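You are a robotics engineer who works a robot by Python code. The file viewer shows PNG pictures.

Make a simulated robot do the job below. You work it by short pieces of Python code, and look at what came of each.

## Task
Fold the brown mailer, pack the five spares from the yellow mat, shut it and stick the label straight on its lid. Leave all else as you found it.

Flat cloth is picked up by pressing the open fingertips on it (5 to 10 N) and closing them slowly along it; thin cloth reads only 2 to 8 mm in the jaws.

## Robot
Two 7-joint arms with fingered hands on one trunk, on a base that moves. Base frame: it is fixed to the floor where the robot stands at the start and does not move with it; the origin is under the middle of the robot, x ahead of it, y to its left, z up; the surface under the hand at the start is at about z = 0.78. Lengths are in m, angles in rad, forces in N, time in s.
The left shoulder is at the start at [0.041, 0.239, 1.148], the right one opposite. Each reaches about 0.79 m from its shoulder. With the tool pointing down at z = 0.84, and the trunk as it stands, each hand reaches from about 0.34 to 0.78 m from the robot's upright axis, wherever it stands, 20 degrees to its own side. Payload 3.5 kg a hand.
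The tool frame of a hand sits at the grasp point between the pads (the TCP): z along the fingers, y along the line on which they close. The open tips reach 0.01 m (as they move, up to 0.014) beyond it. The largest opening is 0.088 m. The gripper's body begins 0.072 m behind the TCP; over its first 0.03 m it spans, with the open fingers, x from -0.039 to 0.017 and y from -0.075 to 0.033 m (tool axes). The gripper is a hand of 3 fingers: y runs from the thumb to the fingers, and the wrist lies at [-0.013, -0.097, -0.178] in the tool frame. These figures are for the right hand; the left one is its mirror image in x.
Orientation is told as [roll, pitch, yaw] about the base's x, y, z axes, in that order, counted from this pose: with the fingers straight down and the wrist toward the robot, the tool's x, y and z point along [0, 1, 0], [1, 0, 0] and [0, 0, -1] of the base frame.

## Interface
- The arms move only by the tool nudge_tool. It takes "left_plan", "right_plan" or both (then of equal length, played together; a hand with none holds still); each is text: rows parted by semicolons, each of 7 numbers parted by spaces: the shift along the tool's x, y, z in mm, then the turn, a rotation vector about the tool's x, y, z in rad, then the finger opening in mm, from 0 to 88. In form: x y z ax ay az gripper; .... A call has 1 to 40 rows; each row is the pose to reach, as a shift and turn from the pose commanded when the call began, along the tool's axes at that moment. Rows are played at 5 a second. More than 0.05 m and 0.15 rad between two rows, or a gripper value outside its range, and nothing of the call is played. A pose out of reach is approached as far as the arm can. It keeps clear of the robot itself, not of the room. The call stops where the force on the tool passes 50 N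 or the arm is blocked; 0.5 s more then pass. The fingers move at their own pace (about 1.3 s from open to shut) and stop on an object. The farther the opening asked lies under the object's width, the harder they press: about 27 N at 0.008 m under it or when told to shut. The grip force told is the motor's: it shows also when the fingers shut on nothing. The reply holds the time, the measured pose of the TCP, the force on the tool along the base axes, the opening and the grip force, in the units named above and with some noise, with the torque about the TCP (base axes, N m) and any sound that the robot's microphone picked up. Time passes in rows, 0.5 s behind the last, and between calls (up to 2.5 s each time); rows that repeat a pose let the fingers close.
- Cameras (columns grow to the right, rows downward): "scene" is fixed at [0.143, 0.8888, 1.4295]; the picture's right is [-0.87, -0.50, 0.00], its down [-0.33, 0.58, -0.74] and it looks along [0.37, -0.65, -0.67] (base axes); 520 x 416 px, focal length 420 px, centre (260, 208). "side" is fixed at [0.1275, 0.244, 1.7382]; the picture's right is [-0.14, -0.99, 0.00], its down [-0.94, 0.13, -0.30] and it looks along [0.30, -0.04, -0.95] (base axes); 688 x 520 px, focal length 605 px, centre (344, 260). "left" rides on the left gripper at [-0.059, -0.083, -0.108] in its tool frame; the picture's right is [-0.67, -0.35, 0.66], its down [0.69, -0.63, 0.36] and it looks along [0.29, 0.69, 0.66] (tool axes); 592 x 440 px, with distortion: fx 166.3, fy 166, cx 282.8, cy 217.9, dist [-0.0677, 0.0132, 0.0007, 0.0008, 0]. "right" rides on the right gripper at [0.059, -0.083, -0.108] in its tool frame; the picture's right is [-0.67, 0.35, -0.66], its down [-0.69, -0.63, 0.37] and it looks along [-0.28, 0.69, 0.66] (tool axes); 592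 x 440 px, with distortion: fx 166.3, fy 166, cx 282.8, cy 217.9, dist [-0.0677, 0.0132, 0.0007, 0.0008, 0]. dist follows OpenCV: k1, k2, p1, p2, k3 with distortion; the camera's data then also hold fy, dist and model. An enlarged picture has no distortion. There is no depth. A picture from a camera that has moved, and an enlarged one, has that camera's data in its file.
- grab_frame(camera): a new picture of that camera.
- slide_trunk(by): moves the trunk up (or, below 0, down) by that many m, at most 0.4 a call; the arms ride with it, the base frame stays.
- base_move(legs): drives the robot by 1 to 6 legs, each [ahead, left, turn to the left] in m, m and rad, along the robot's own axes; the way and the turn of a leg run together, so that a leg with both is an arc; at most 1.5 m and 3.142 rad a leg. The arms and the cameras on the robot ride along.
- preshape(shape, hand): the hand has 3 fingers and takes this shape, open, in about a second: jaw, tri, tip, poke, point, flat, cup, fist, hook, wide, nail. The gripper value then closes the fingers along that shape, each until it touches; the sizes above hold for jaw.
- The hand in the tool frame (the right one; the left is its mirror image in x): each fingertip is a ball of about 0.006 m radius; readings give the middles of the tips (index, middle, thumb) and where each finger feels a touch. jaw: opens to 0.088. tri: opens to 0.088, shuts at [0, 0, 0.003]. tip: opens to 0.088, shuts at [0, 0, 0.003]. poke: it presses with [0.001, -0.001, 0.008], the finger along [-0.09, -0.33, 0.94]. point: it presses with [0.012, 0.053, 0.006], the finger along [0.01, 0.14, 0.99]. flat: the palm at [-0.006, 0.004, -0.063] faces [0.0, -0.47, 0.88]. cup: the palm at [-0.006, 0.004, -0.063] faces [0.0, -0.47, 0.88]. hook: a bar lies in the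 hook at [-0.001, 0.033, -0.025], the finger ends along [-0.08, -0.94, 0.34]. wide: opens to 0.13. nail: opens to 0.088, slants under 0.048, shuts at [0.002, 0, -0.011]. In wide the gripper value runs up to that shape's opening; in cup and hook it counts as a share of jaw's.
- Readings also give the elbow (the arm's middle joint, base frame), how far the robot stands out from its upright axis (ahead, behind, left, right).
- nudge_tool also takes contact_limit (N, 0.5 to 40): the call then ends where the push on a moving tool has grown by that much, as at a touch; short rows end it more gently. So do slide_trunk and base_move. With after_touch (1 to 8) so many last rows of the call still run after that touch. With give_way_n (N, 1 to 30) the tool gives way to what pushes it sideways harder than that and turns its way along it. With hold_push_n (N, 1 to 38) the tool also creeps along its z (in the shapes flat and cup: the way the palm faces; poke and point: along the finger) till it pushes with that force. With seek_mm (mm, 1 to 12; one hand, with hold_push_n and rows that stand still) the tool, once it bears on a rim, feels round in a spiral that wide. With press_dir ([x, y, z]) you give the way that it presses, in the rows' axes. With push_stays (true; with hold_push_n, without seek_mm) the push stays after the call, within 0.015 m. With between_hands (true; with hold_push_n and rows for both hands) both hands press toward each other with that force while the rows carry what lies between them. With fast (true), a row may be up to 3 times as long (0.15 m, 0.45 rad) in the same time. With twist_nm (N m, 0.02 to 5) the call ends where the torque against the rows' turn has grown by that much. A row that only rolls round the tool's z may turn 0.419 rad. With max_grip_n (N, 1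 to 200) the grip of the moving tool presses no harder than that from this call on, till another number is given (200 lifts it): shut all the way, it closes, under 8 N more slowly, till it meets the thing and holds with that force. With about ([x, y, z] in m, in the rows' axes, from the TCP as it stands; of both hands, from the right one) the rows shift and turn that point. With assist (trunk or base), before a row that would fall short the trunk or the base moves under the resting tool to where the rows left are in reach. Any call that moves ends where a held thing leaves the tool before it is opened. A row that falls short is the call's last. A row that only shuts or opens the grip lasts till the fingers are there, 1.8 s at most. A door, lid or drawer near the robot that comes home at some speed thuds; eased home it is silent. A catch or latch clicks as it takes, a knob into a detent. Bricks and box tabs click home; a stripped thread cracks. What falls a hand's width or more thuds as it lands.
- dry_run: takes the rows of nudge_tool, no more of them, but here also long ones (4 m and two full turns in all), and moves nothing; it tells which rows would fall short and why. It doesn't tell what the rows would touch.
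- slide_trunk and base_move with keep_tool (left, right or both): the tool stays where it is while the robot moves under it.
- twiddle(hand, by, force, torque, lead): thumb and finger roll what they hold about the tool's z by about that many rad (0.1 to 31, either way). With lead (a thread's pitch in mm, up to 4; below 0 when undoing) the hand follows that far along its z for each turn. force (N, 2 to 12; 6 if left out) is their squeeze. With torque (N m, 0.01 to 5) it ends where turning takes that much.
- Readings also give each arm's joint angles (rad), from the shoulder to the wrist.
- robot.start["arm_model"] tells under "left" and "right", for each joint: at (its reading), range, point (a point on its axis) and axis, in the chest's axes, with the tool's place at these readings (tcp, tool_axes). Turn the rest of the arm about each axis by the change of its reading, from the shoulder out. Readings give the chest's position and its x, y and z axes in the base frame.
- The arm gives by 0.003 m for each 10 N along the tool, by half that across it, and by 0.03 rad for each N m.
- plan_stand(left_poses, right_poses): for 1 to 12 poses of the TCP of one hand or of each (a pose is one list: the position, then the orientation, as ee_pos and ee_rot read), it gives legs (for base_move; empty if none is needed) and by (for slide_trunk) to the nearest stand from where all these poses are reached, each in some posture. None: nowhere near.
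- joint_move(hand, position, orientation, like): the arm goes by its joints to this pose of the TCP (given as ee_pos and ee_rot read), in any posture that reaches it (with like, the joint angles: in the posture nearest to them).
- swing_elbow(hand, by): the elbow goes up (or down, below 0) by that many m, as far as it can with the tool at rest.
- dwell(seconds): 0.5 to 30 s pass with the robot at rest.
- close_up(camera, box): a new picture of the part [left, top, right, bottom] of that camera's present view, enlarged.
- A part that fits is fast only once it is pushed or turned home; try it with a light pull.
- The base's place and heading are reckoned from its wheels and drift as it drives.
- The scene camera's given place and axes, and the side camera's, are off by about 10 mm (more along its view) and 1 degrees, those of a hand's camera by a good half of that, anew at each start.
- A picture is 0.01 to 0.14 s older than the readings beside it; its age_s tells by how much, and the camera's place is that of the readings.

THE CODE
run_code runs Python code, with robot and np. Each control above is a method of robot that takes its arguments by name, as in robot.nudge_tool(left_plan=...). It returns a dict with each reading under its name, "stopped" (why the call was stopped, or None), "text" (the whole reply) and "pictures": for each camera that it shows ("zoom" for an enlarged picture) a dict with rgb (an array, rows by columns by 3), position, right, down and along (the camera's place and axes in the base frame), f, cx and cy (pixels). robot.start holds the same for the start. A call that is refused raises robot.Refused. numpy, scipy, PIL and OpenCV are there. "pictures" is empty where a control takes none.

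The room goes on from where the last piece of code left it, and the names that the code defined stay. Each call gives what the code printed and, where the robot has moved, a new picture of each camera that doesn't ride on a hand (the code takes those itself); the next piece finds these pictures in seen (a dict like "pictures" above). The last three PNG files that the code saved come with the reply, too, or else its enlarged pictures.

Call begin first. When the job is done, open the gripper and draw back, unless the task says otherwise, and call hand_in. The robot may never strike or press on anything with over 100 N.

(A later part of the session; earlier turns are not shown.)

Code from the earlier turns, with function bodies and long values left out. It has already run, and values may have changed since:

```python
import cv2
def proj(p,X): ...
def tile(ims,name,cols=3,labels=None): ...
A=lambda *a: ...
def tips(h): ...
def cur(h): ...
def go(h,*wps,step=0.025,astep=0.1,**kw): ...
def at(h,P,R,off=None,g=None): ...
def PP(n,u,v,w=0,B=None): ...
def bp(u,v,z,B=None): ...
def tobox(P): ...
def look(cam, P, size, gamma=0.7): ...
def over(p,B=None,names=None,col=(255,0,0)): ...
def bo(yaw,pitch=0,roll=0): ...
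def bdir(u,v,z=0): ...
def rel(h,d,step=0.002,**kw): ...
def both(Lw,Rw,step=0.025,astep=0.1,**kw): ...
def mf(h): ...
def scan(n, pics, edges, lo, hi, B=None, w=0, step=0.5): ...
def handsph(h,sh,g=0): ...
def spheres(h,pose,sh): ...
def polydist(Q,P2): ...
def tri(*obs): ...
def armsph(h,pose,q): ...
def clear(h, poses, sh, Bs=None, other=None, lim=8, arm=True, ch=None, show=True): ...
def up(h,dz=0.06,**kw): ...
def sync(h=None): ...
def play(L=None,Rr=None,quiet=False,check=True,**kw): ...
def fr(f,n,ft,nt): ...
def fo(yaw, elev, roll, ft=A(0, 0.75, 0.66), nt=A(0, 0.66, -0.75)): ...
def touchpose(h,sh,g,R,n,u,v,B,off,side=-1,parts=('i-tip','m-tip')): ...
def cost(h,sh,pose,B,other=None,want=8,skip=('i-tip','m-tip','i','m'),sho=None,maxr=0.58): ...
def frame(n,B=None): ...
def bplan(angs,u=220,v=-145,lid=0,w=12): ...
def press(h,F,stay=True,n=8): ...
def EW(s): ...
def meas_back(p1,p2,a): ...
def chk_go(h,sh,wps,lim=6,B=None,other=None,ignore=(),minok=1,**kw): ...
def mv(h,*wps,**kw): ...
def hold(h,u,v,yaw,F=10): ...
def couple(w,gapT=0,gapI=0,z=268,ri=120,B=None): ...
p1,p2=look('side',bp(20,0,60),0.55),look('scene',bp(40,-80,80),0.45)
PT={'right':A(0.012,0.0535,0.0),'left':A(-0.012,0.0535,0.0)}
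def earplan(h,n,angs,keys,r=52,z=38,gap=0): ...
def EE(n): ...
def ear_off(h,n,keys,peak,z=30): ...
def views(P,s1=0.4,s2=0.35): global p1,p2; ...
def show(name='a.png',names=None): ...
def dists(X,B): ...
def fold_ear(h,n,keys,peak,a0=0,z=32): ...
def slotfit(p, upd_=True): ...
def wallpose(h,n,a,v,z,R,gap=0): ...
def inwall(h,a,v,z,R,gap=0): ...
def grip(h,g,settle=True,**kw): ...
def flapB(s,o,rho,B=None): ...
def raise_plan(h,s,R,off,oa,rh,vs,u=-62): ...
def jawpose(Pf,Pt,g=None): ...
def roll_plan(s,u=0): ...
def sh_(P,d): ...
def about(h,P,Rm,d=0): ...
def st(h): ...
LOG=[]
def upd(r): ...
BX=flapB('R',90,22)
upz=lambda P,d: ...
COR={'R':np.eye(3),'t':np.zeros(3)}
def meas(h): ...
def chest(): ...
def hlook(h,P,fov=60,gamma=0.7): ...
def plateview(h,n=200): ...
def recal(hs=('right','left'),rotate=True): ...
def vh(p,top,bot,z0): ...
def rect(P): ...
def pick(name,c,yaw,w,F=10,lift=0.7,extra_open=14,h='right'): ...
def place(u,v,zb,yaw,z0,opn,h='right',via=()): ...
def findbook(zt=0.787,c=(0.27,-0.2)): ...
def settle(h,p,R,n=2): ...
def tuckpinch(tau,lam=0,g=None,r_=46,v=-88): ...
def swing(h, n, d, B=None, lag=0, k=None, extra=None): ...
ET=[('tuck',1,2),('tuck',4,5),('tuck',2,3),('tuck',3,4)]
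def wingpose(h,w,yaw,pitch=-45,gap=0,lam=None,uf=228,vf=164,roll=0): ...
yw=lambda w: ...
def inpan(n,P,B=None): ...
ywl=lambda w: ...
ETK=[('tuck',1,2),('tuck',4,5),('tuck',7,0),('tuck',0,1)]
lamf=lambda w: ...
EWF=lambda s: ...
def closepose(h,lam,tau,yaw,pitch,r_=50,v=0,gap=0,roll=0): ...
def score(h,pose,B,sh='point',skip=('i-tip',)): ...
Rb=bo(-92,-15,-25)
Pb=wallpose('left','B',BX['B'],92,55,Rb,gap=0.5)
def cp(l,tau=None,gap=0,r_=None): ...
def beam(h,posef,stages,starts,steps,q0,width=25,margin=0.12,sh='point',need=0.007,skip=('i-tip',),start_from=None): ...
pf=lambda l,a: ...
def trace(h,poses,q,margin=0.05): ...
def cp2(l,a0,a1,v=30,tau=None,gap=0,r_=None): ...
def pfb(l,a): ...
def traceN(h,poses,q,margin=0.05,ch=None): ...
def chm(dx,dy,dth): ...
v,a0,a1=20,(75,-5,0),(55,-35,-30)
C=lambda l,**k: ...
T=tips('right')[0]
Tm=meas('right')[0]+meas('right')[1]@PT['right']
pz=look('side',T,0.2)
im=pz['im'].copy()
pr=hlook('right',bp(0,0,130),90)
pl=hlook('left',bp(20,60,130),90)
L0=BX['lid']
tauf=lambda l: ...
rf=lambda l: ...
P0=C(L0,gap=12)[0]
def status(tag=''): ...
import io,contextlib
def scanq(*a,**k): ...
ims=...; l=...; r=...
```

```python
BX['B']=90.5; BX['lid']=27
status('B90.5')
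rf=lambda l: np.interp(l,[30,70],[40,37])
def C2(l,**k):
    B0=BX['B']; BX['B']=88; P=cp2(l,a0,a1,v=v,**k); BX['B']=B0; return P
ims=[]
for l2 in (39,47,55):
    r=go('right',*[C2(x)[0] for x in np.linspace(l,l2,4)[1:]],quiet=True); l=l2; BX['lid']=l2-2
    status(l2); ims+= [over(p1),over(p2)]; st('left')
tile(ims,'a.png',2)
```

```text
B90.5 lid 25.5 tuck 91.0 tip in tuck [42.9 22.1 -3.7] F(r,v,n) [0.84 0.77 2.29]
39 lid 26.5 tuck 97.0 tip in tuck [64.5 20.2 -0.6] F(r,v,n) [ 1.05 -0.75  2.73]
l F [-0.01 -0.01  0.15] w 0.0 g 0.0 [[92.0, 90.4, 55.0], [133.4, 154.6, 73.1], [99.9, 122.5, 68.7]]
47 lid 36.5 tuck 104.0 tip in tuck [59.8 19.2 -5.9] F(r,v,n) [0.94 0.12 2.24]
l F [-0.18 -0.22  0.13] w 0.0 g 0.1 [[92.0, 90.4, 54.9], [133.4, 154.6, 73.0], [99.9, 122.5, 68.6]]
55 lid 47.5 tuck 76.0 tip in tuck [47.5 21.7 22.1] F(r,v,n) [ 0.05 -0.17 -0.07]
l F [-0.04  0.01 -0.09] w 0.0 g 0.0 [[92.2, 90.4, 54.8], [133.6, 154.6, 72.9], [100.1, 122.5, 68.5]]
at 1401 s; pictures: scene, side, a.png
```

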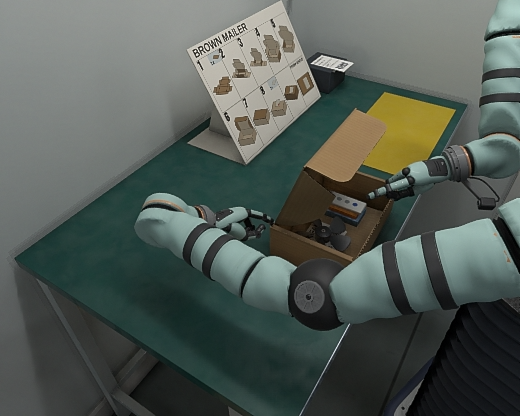

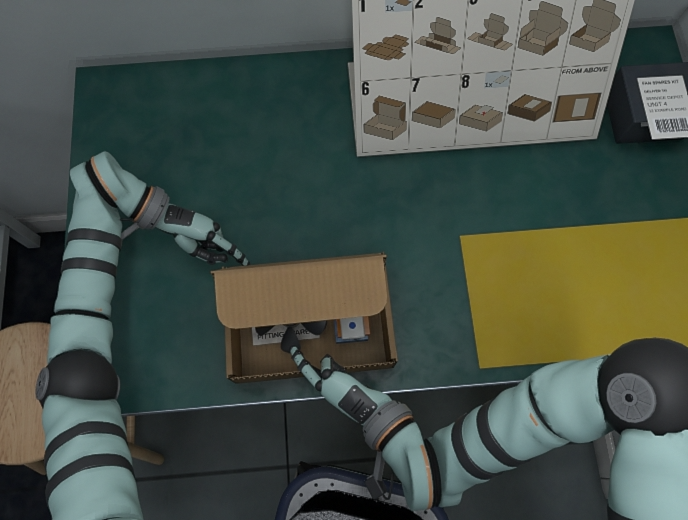

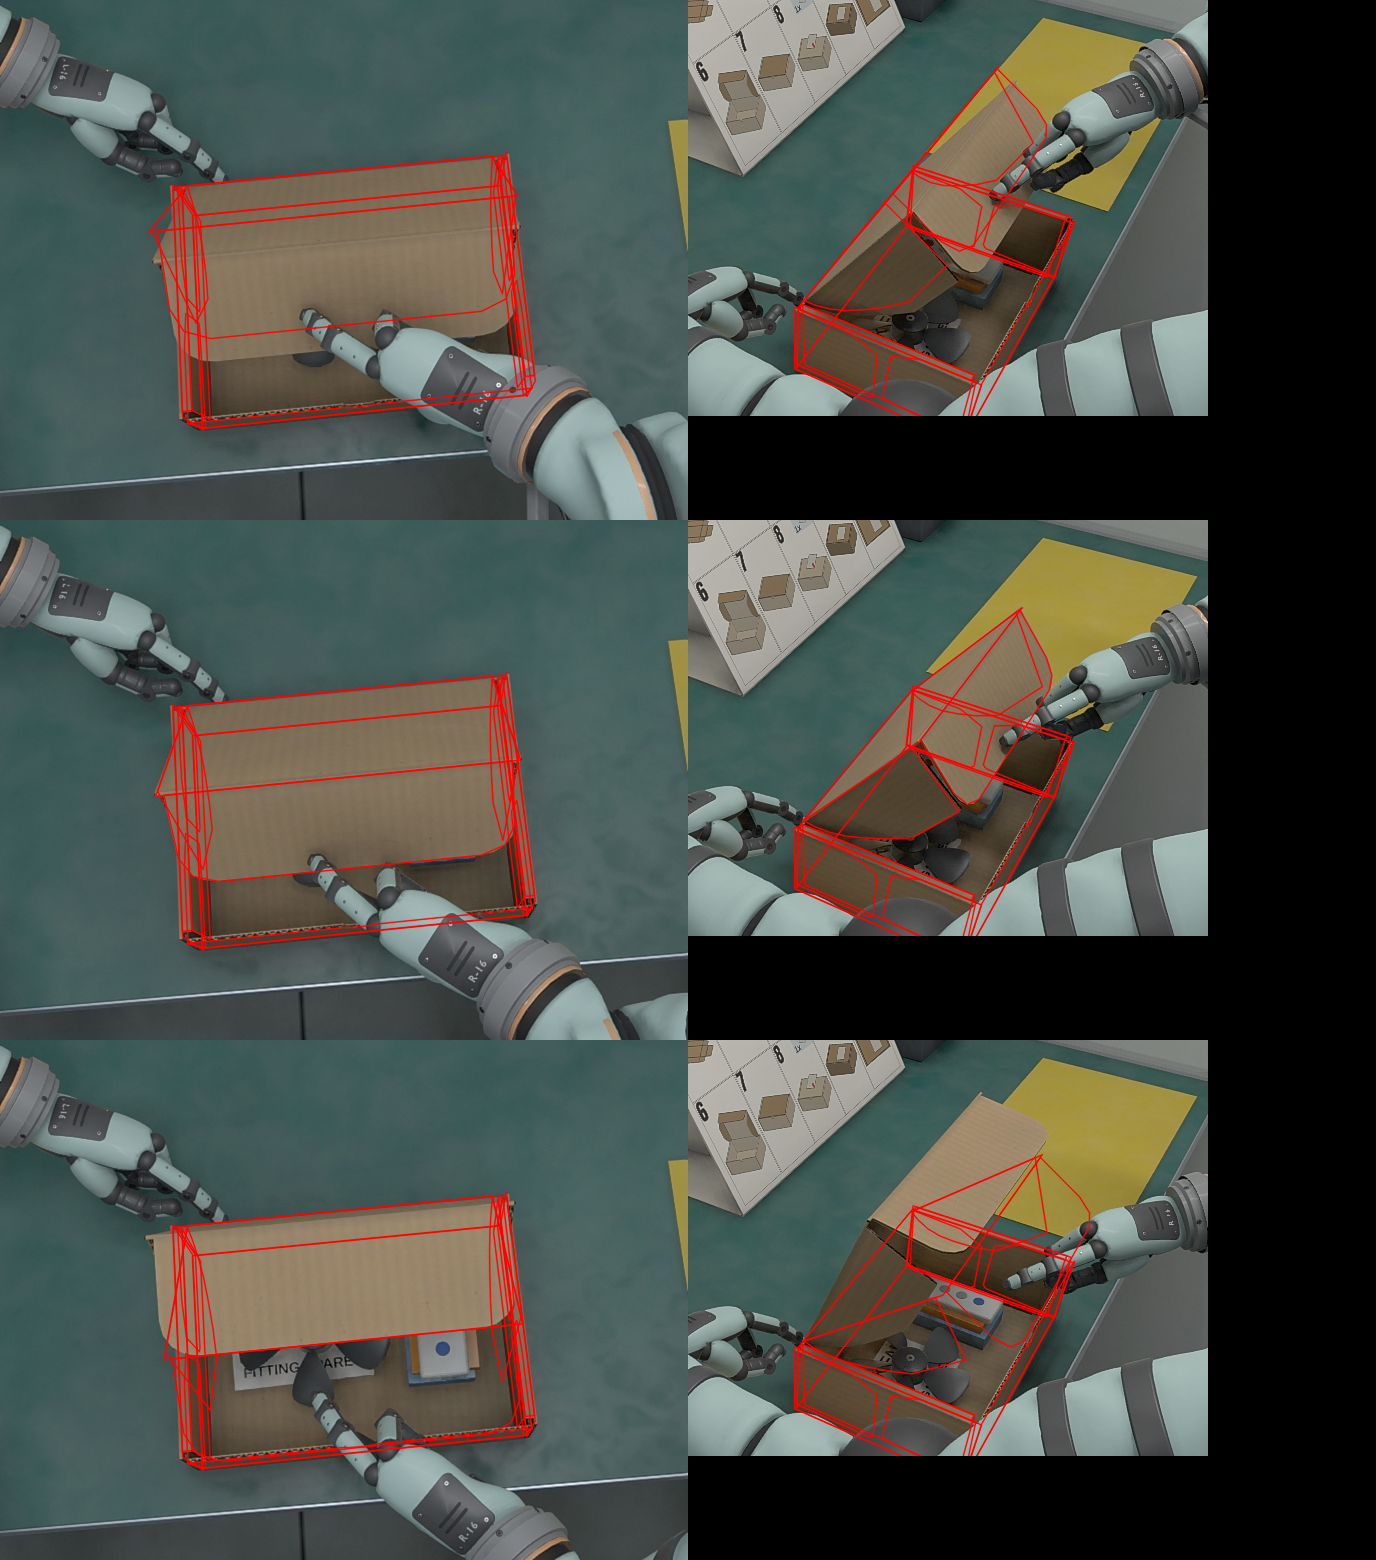

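```python
BX.update(lid=24,tuck=78,B=89)
mv('right',(cur('right')[0]+bdir(-45,-70,10),None,0))
status('rest')
scan('B',[p1,p2],[('lid',0,1)],85,94)
show()
def lidpose(l,d=105,v=60,a=(-90,-20,-20),gap=0,B=None):
    B=dict(B or BX,lid=l); return at('left',PP('lid',161.5+d,v,-(6.9+gap),B),bo(*a),PT['left'],0),B
for a in ((-90,-20,-20),(-90,-10,-25),(-80,-15,-25),(-100,-20,-15)):
    WB=[lidpose(l,a=a) for l in (24,35,45,55,70,90)]
    print(a,end=' '); clear('left',[x for x,b in WB],'point',[b for x,b in WB],lim=14)
for l,t in ((55,78),(55,90),(55,106),(62,106),(70,106)):
    P,B=closepose('right',l,t,55,-35,r_=54,v=20,roll=-30); print(l,t,np.round(tobox(P[0]+P[1]@PT['right'])),np.round(tobox(PP('tuck',395,20,-0.9,B))),end=' '); clear('right',[P],'point',[B],other=('left',lidpose(l)[0],'point'),lim=14)
```

```text
rest lid 21.5 tuck 79.0 tip in tuck [149.8 -50.5  53.6] F(r,v,n) [-0.12 -0.06 -0.08]
scan B [(91.0, 129), (87.0, 13)]
(-90, -20, -20) left gaps m/lid:-1@5 m/wL:-1@5 i-tip/lid:0@5 m/sL:1@5 m/iL:1@5 m/oL:3@5 t/lid:6@0 t/wL:6@0 t/sL:8@5 t/iL:8@5 i/lid:8@0 t-tip/lid:9@0 t/oL:10@5 m-tip/oL:11@5 m-tip/sL:11@5 m-tip/iL:13@5 | unreach []
(-90, -10, -25) left gaps i-tip/lid:-0@5 m/lid:5@5 m/wL:6@5 m/sL:7@5 m/iL:7@5 i/lid:10@0 m/oL:10@5 t/lid:11@0 t/wL:11@0 t-tip/lid:13@0 | unreach []
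(-80, -15, -25) left gaps i-tip/lid:0@5 m/lid:1@5 m/wL:1@5 t/lid:2@0 t/wL:2@0 m/sL:2@5 m/iL:2@5 m/oL:4@5 t-tip/lid:7@0 i/lid:8@0 t/sL:12@5 t/iL:12@5 t/oL:14@5 | unreach []
(-100, -20, -15) left gaps i-tip/lid:0@0 m/lid:2@5 m/wL:3@5 m/sL:4@5 m/iL:4@5 t/lid:7@5 t/wL:7@5 m/oL:8@5 t/sL:8@5 t/iL:8@5 i/lid:9@0 t/oL:10@5 t-tip/lid:13@0 m-tip/sL:13@5 m-tip/oL:14@5 m-tip/iL:14@5 | unreach []
55 78 [-90.  20. 142.] [-100.   20.  125.] right gaps i-tip/tuck:-1@0 i/tuck:11@0 | unreach []
55 90 [-83.  20. 134.] [-89.  20. 115.] right gaps i-tip/tuck:-1@0 i/tuck:11@0 | unreach []
55 106 [-71.  20. 125.] [-71.  20. 106.] right gaps i-tip/tuck:-1@0 i/tuck:11@0 | unreach []
62 106 [-75.  20. 106.] [-73.  20.  87.] right gaps i-tip/tuck:-1@0 i/tuck:10@0 | unreach []
70 106 [-77.  20.  84.] [-73.  20.  65.] right gaps i-tip/tuck:-1@0 i-tip/F:5@0 i/F:5@0 m/F:9@0 i/tuck:10@0 | unreach []
at 1403 s; pictures: scene, side, a.png
```

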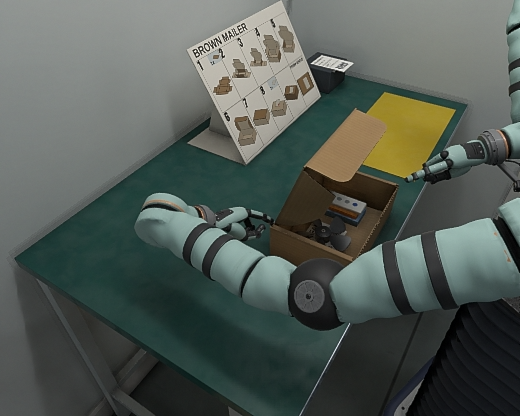

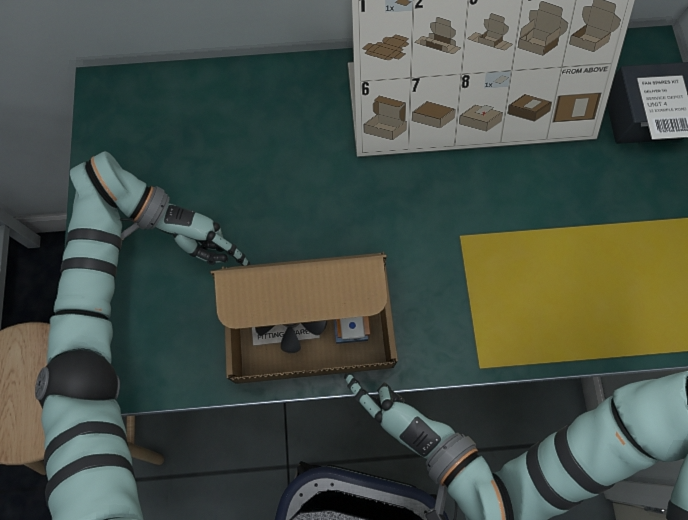

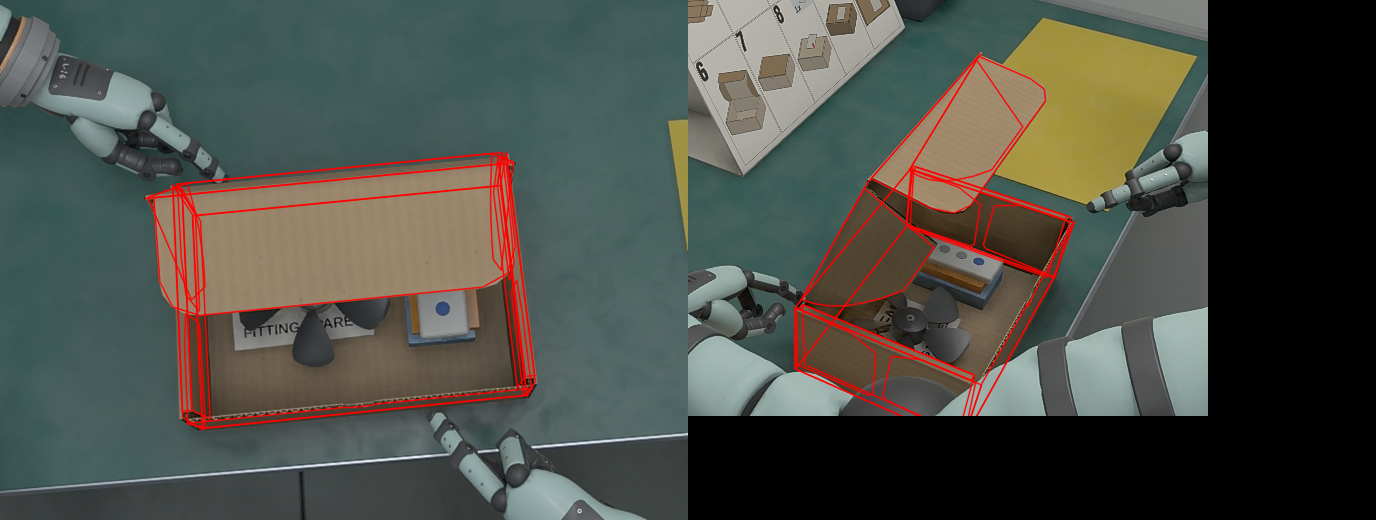

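```python
BX.update(B=91,lid=19); status('rest')
aL=lambda l:(-91,np.interp(l,[20,70],[-8,0]),np.interp(l,[20,70,90],[-25,-12,-5]))
LP=lambda l,**k: lidpose(l,a=aL(l),**k)
L0=BX['lid']
WB=[LP(l) for l in np.linspace(L0,90,12)]
clear('left',[x for x,b in WB],'point',[b for x,b in WB],lim=14)
P0=LP(L0,gap=10)[0]
mv('left',(Pb[0]+bdir(8,10,10),Rb,0),(P0[0]+bdir(25,20,-10),P0[1],0),P0)
r=go('left',*[LP(l)[0] for l in np.linspace(L0,52,9)],quiet=True); st('left')
BX['lid']=52; status('52'); show()
```

```text
rest lid 18.5 tuck 80.5 tip in tuck [150.3 -50.5  53.4] F(r,v,n) [ 0.16 -0.13 -0.41]
left gaps i-tip/lid:-0@11 i/lid:9@0 t/lid:12@0 t/wL:12@0 t-tip/lid:13@0 | unreach []
l F [ 1.73 -0.46  1.63] w 0.0807 g 0.0 [[4.0, 60.6, 148.3], [36.9, 120.8, 185.0], [6.2, 89.1, 169.8]]
52 lid 50.0 tuck 75.5 tip in tuck [ 71.3 -50.5 -16.8] F(r,v,n) [-0.29  0.03 -0.16]
at 1410 s; pictures: scene, side, a.png
```

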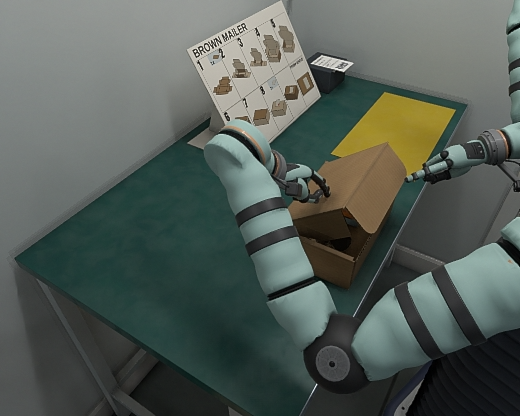

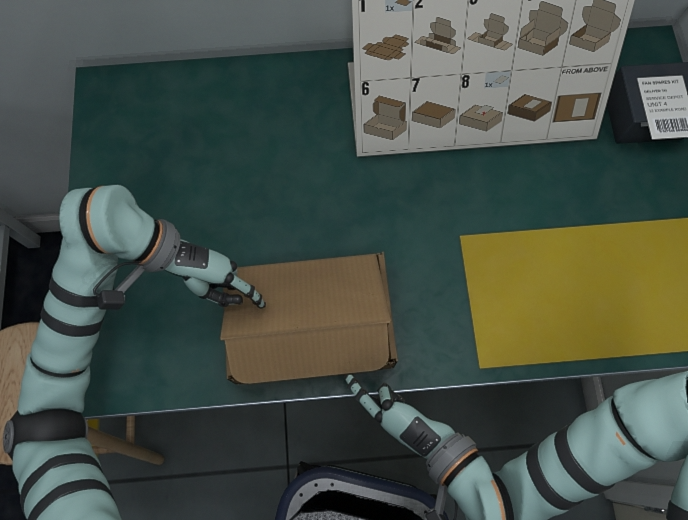

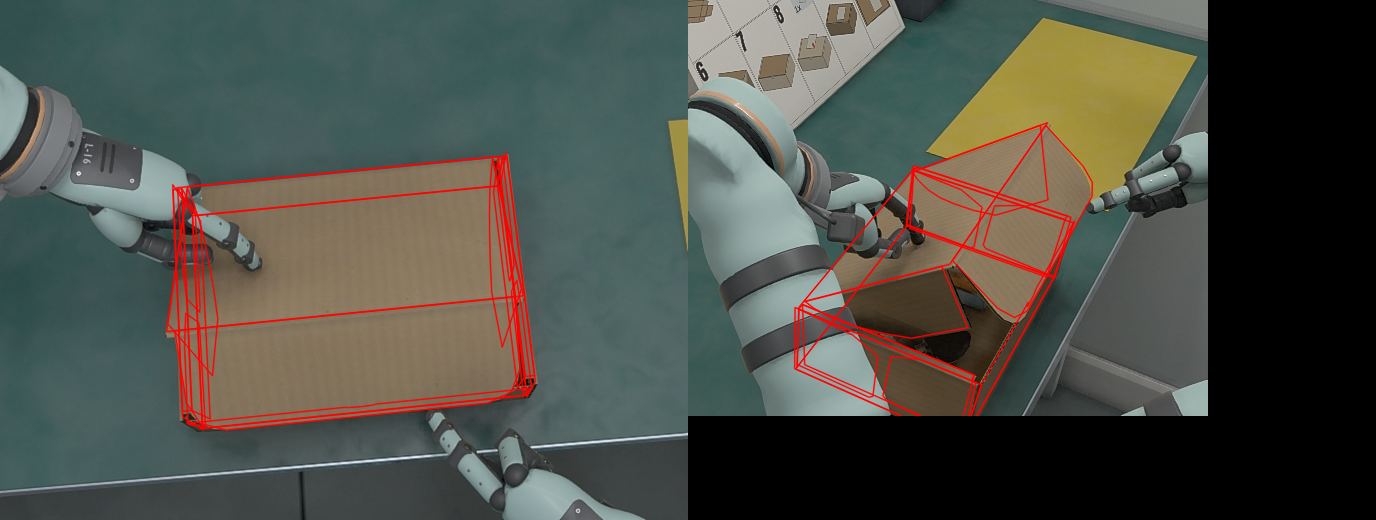

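```python
RPo=lambda l,t,gap=0,r_=54: closepose('right',l,t,55,-35,r_=r_,v=20,roll=-30,gap=gap)
BX['lid']=51
P0=RPo(51,76,gap=12)[0]
mv('right',(cur('right')[0]+bdir(-8,0,15),None,0),(P0[0]+bdir(-8,-15,5),P0[1],0),P0)
r=go('right',*[RPo(51,t)[0] for t in np.linspace(76,106,7)],quiet=True,contact_limit=8); st('right'); st('left')
BX['tuck']=105; status('in'); ims=[over(p1),over(p2)]
ls=np.linspace(52,59,4)
r=both([LP(l)[0] for l in ls[1:]],[RPo(l-1,106)[0] for l in ls[1:]],quiet=True); st('right'); st('left')
BX['lid']=58; status('59'); tile(ims+[over(p1),over(p2)],'a.png',2)
```

```text
r F [-2.82  0.05  1.97] w 0.0 g 0.1 [[-71.3, 20.4, 131.2], [-121.1, -39.8, 141.0], [-100.4, 1.9, 129.3]]
l F [0.07 0.06 0.4 ] w 0.0808 g 0.0 [[2.8, 59.2, 146.8], [35.5, 120.0, 183.6], [4.7, 88.4, 168.2]]
in lid 52.0 tuck 105.5 tip in tuck [49.9 19.  -5.5] F(r,v,n) [ 0.48 -0.77  2.39]
r F [-1.81 -0.29 -0.01] w 0.0808 g 0.2 [[-80.0, 19.3, 111.7], [-128.8, -40.2, 120.8], [-107.9, 1.2, 108.6]]
l F [ 0.42 -0.54  1.88] w 0.0805 g 0.0 [[-4.1, 59.5, 136.2], [28.6, 118.0, 175.3], [-1.8, 87.1, 158.0]]
59 lid 60.0 tuck 105.5 tip in tuck [51.  20.4 -7.1] F(r,v,n) [-0.53 -0.99  2.79]
at 1420 s; pictures: scene, side, a.png
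```

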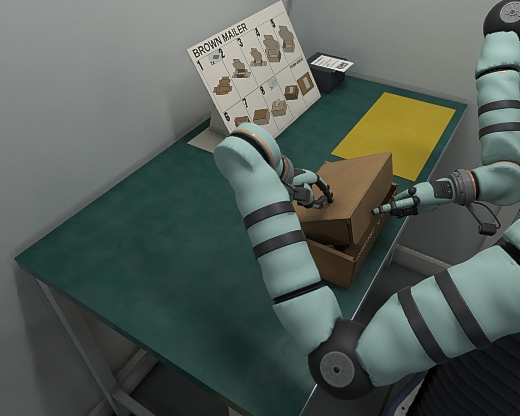

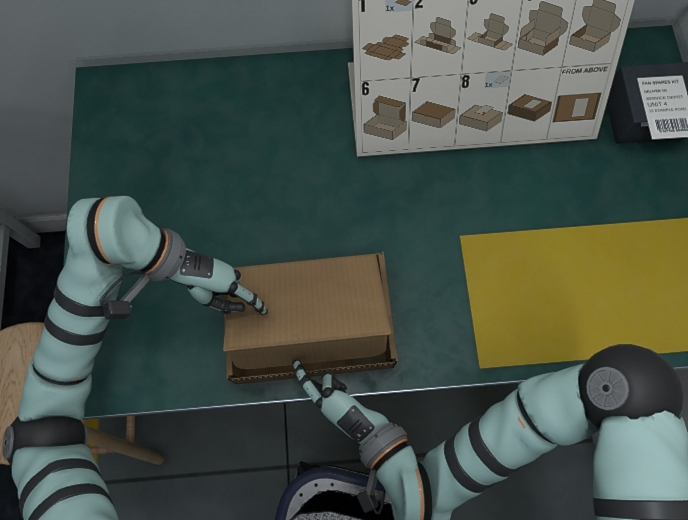

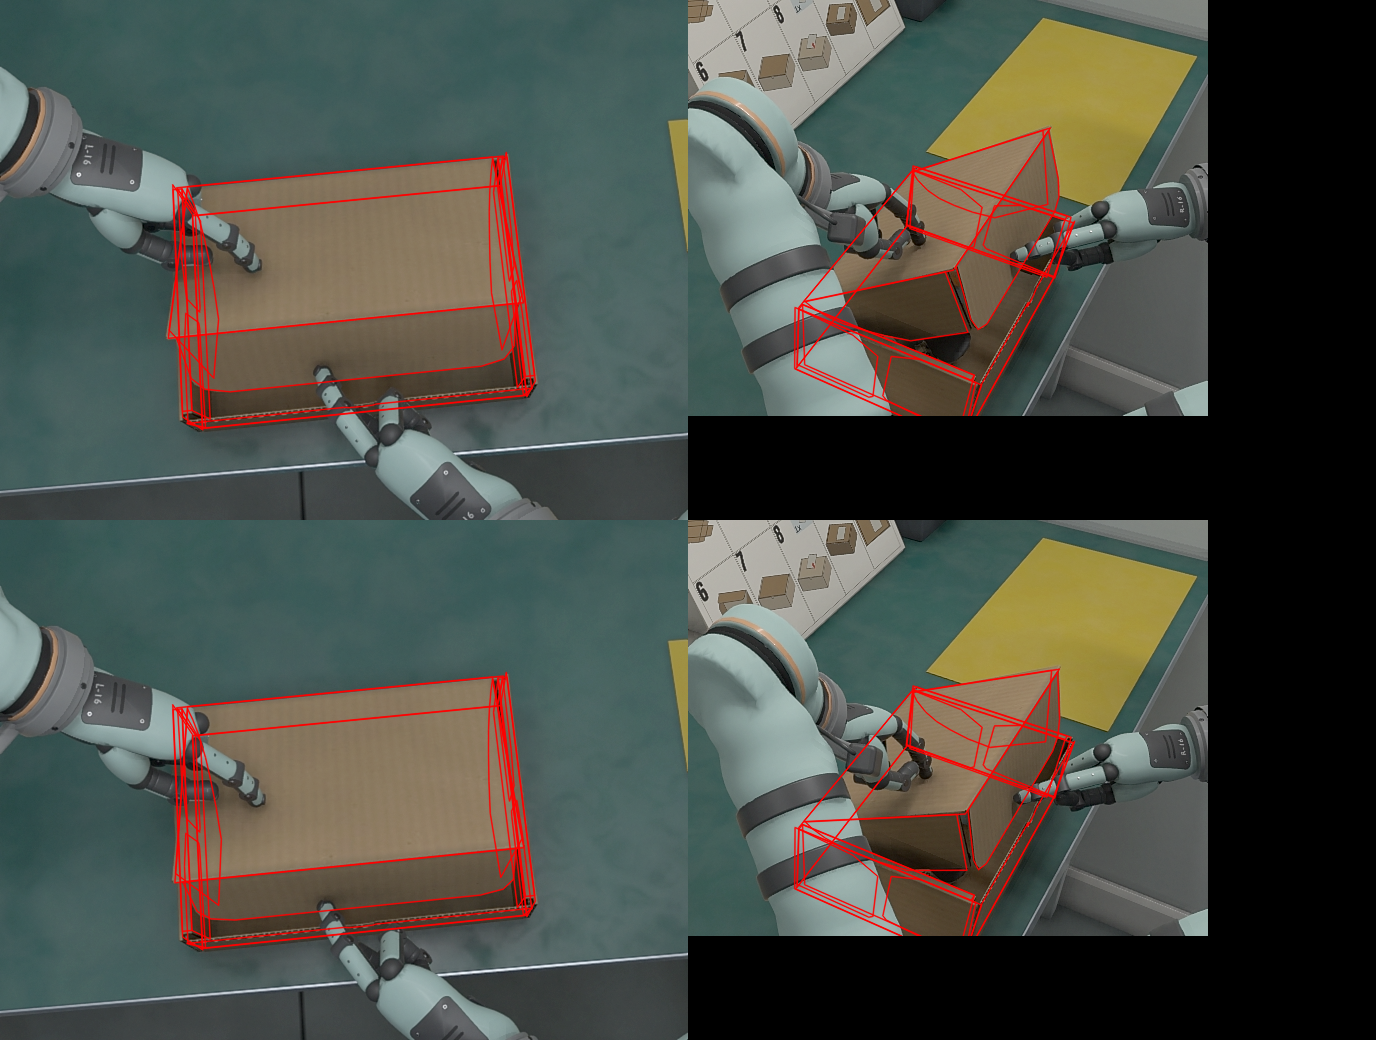

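```python
print(tobox(PP('tuck',395,20,-0.9)),tobox(PP('F',-161.5,20,0.9)))
ls=np.linspace(59,68,5)[1:]
Ls=[LP(l)[0] for l in ls]; Rs=[RPo(l,106.5,r_=np.interp(l,[59,68],[51,46]))[0] for l in ls]
print([np.round(tobox(P[0]+P[1]@PT['right'])).tolist() for P in Rs])
r=both(Ls,Rs,quiet=True,contact_limit=6); st('right'); st('left')
BX['lid']=68; status('68'); pr=hlook('right',bp(-80,-20,80),90)
tile([p1['im'],p2['im'],over(p1),pr['im']],'a.png',2)
```

```text
[-76.733   19.8018  86.7978] [-86.2406  19.8018  78.9892]
[[-77.0, 20.0, 106.0], [-78.0, 20.0, 101.0], [-78.0, 20.0, 96.0], [-79.0, 20.0, 91.0]]
r F [-2.37 -0.47  0.01] w 0.0 g 0.2 [[-79.7, 20.0, 90.0], [-128.9, -39.6, 100.0], [-108.3, 2.0, 87.9]]
l F [ 1.9  -0.44  2.  ] w 0.0806 g 0.1 [[-13.7, 61.4, 123.9], [17.3, 118.1, 165.9], [-11.9, 87.3, 146.6]]
68 lid 68.5 tuck 61.5 tip in tuck [38.  21.9 27.4] F(r,v,n) [-1.73 -0.92  1.43]
at 1424 s; pictures: scene, side, a.png
```

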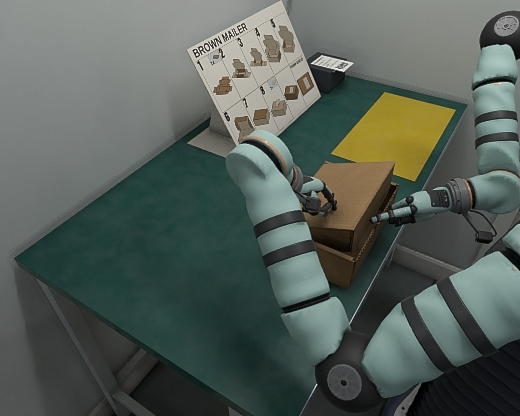

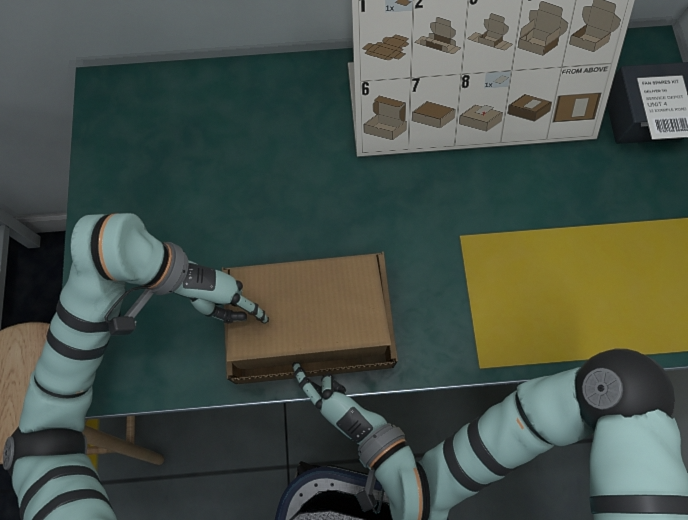

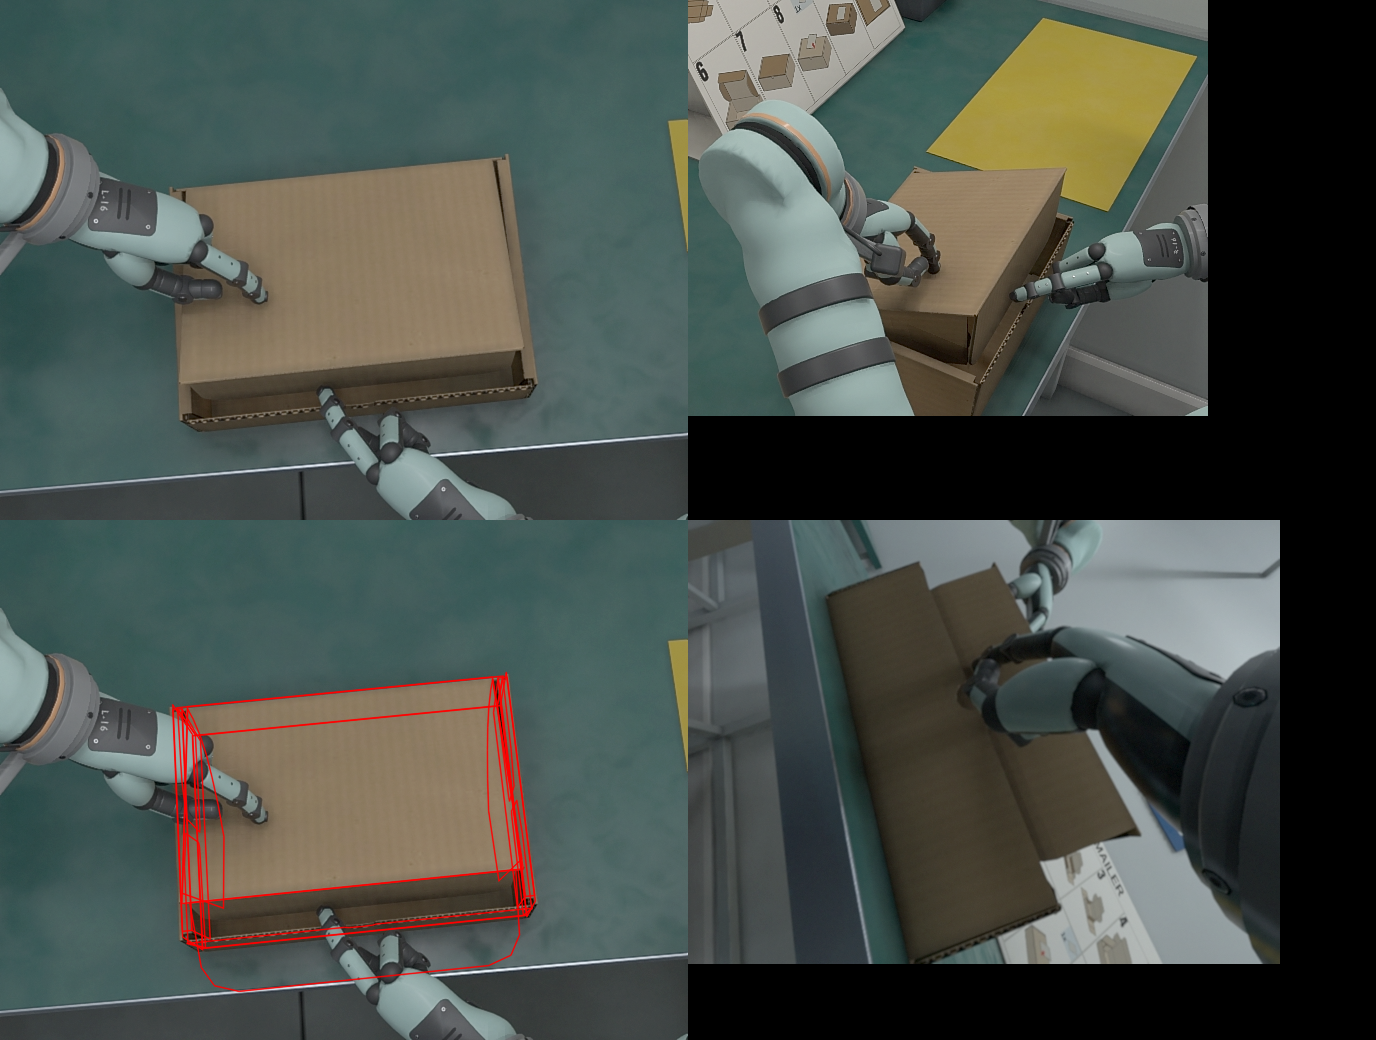

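```python
BX['tuck']=100
r=rel('right',bdir(-16,0,3),step=0.004,quiet=True); r=rel('right',bdir(-20,-20,20),step=0.02,quiet=True); st('right'); st('left')
r=go('left',*[LP(l)[0] for l in np.linspace(68,86,7)[1:]],contact_limit=8); st('left')
BX.update(lid=85,tuck=92)
views(bp(0,0,70),0.36,0.36); pr=hlook('right',bp(-80,-20,80),90)
tile([p1['im'],p2['im'],over(p1),pr['im']],'a.png',2)
```

```text
r F [ 0.01 -0.1   0.2 ] w 0.0805 g 0.0 [[-111.7, 1.0, 113.3], [-162.7, -58.2, 123.8], [-142.0, -16.7, 111.6]]
l F [ 1.1  -0.48  1.9 ] w 0.0 g 0.1 [[-12.5, 58.9, 124.8], [17.4, 117.9, 166.3], [-11.8, 87.1, 147.0]]
L [0.325  0.3842 0.8705] rpy [ -6.4   0.1 -92.4] F [0.0, -0.8, 0.7] w 0.0806 g 0.0 {'touch': [[-0.0111, 0.0531, 0.0037], None, None]}
l F [ 0.3  -0.21  1.7 ] w 0.0806 g 0.0 [[-22.9, 60.4, 90.6], [3.6, 117.7, 135.6], [-23.6, 87.1, 113.3]]
at 1431 s; pictures: scene, side, a.png
```

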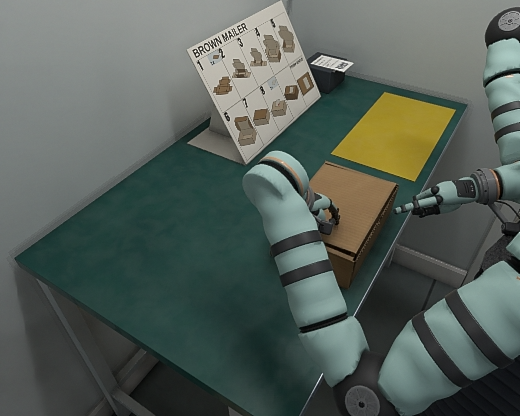

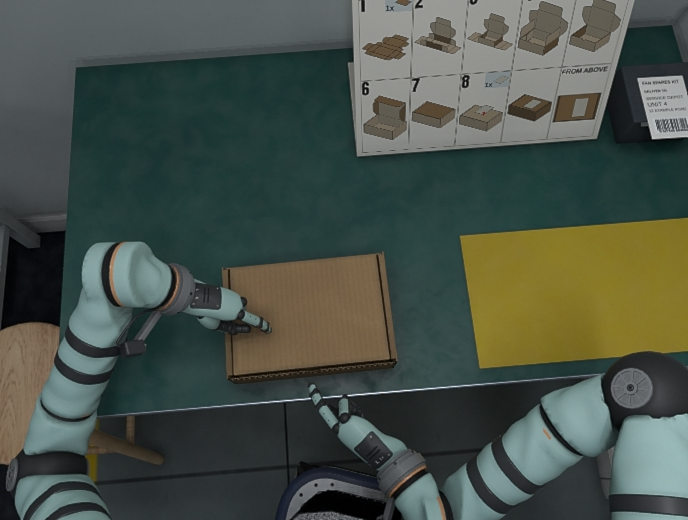

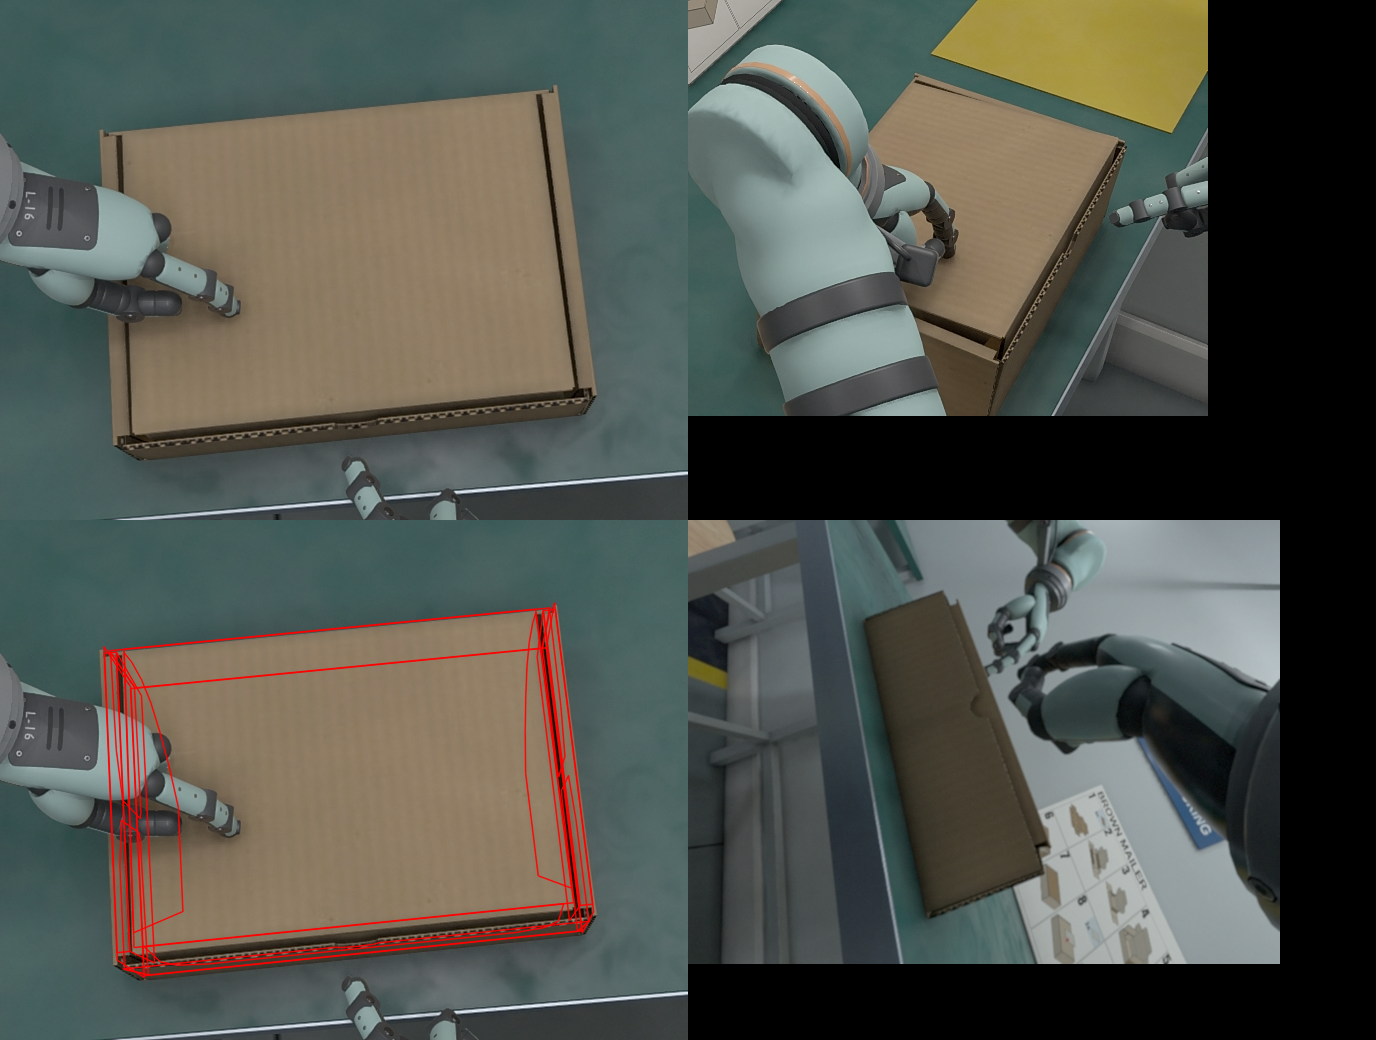

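```python
r=rel('left',A(0,0,-0.016),step=0.001,contact_limit=4); st('left')
views(bp(0,0,70),0.36,0.36); ims=[p1['im'],p2['im']]
r=rel('left',A(0,0,0.03),step=0.003,quiet=True); st('left')
mv('left',(cur('left')[0]+bdir(0,150,30),bo(-70,-15),0),minok=-5)
views(bp(0,0,70),0.36,0.36); pr=hlook('right',bp(-80,-20,80),90); pl=hlook('left',bp(0,60,70),70)
tile(ims+[p1['im'],p2['im'],pl['im'],pr['im']],'a.png',2); print(LOG[-3:])
```

```text
STOP: stopped in row 12 (left hand): touch
L [0.3251 0.3828 0.8617] rpy [ -6.5   0.1 -92.4] F [-0.5, -0.1, 1.7] w 0.0 g 0.1 {'touch': [[-0.0112, 0.0531, 0.006], None, None]}
l F [-0.22  0.17  1.41] w 0.0805 g 0.0 [[-22.6, 59.9, 81.4], [3.6, 116.9, 127.4], [-23.6, 86.4, 104.9]]
l F [ 0.04 -0.3   0.32] w 0.0805 g 0.0 [[-24.0, 58.7, 110.3], [2.5, 116.7, 156.2], [-24.7, 86.2, 133.6]]
[(676.2, ['heard: click, click']), (780.6, ['heard: click, click']), (784.1, ['heard: click, click, click, click'])]
at 1440 s; pictures: scene, side, a.png
```

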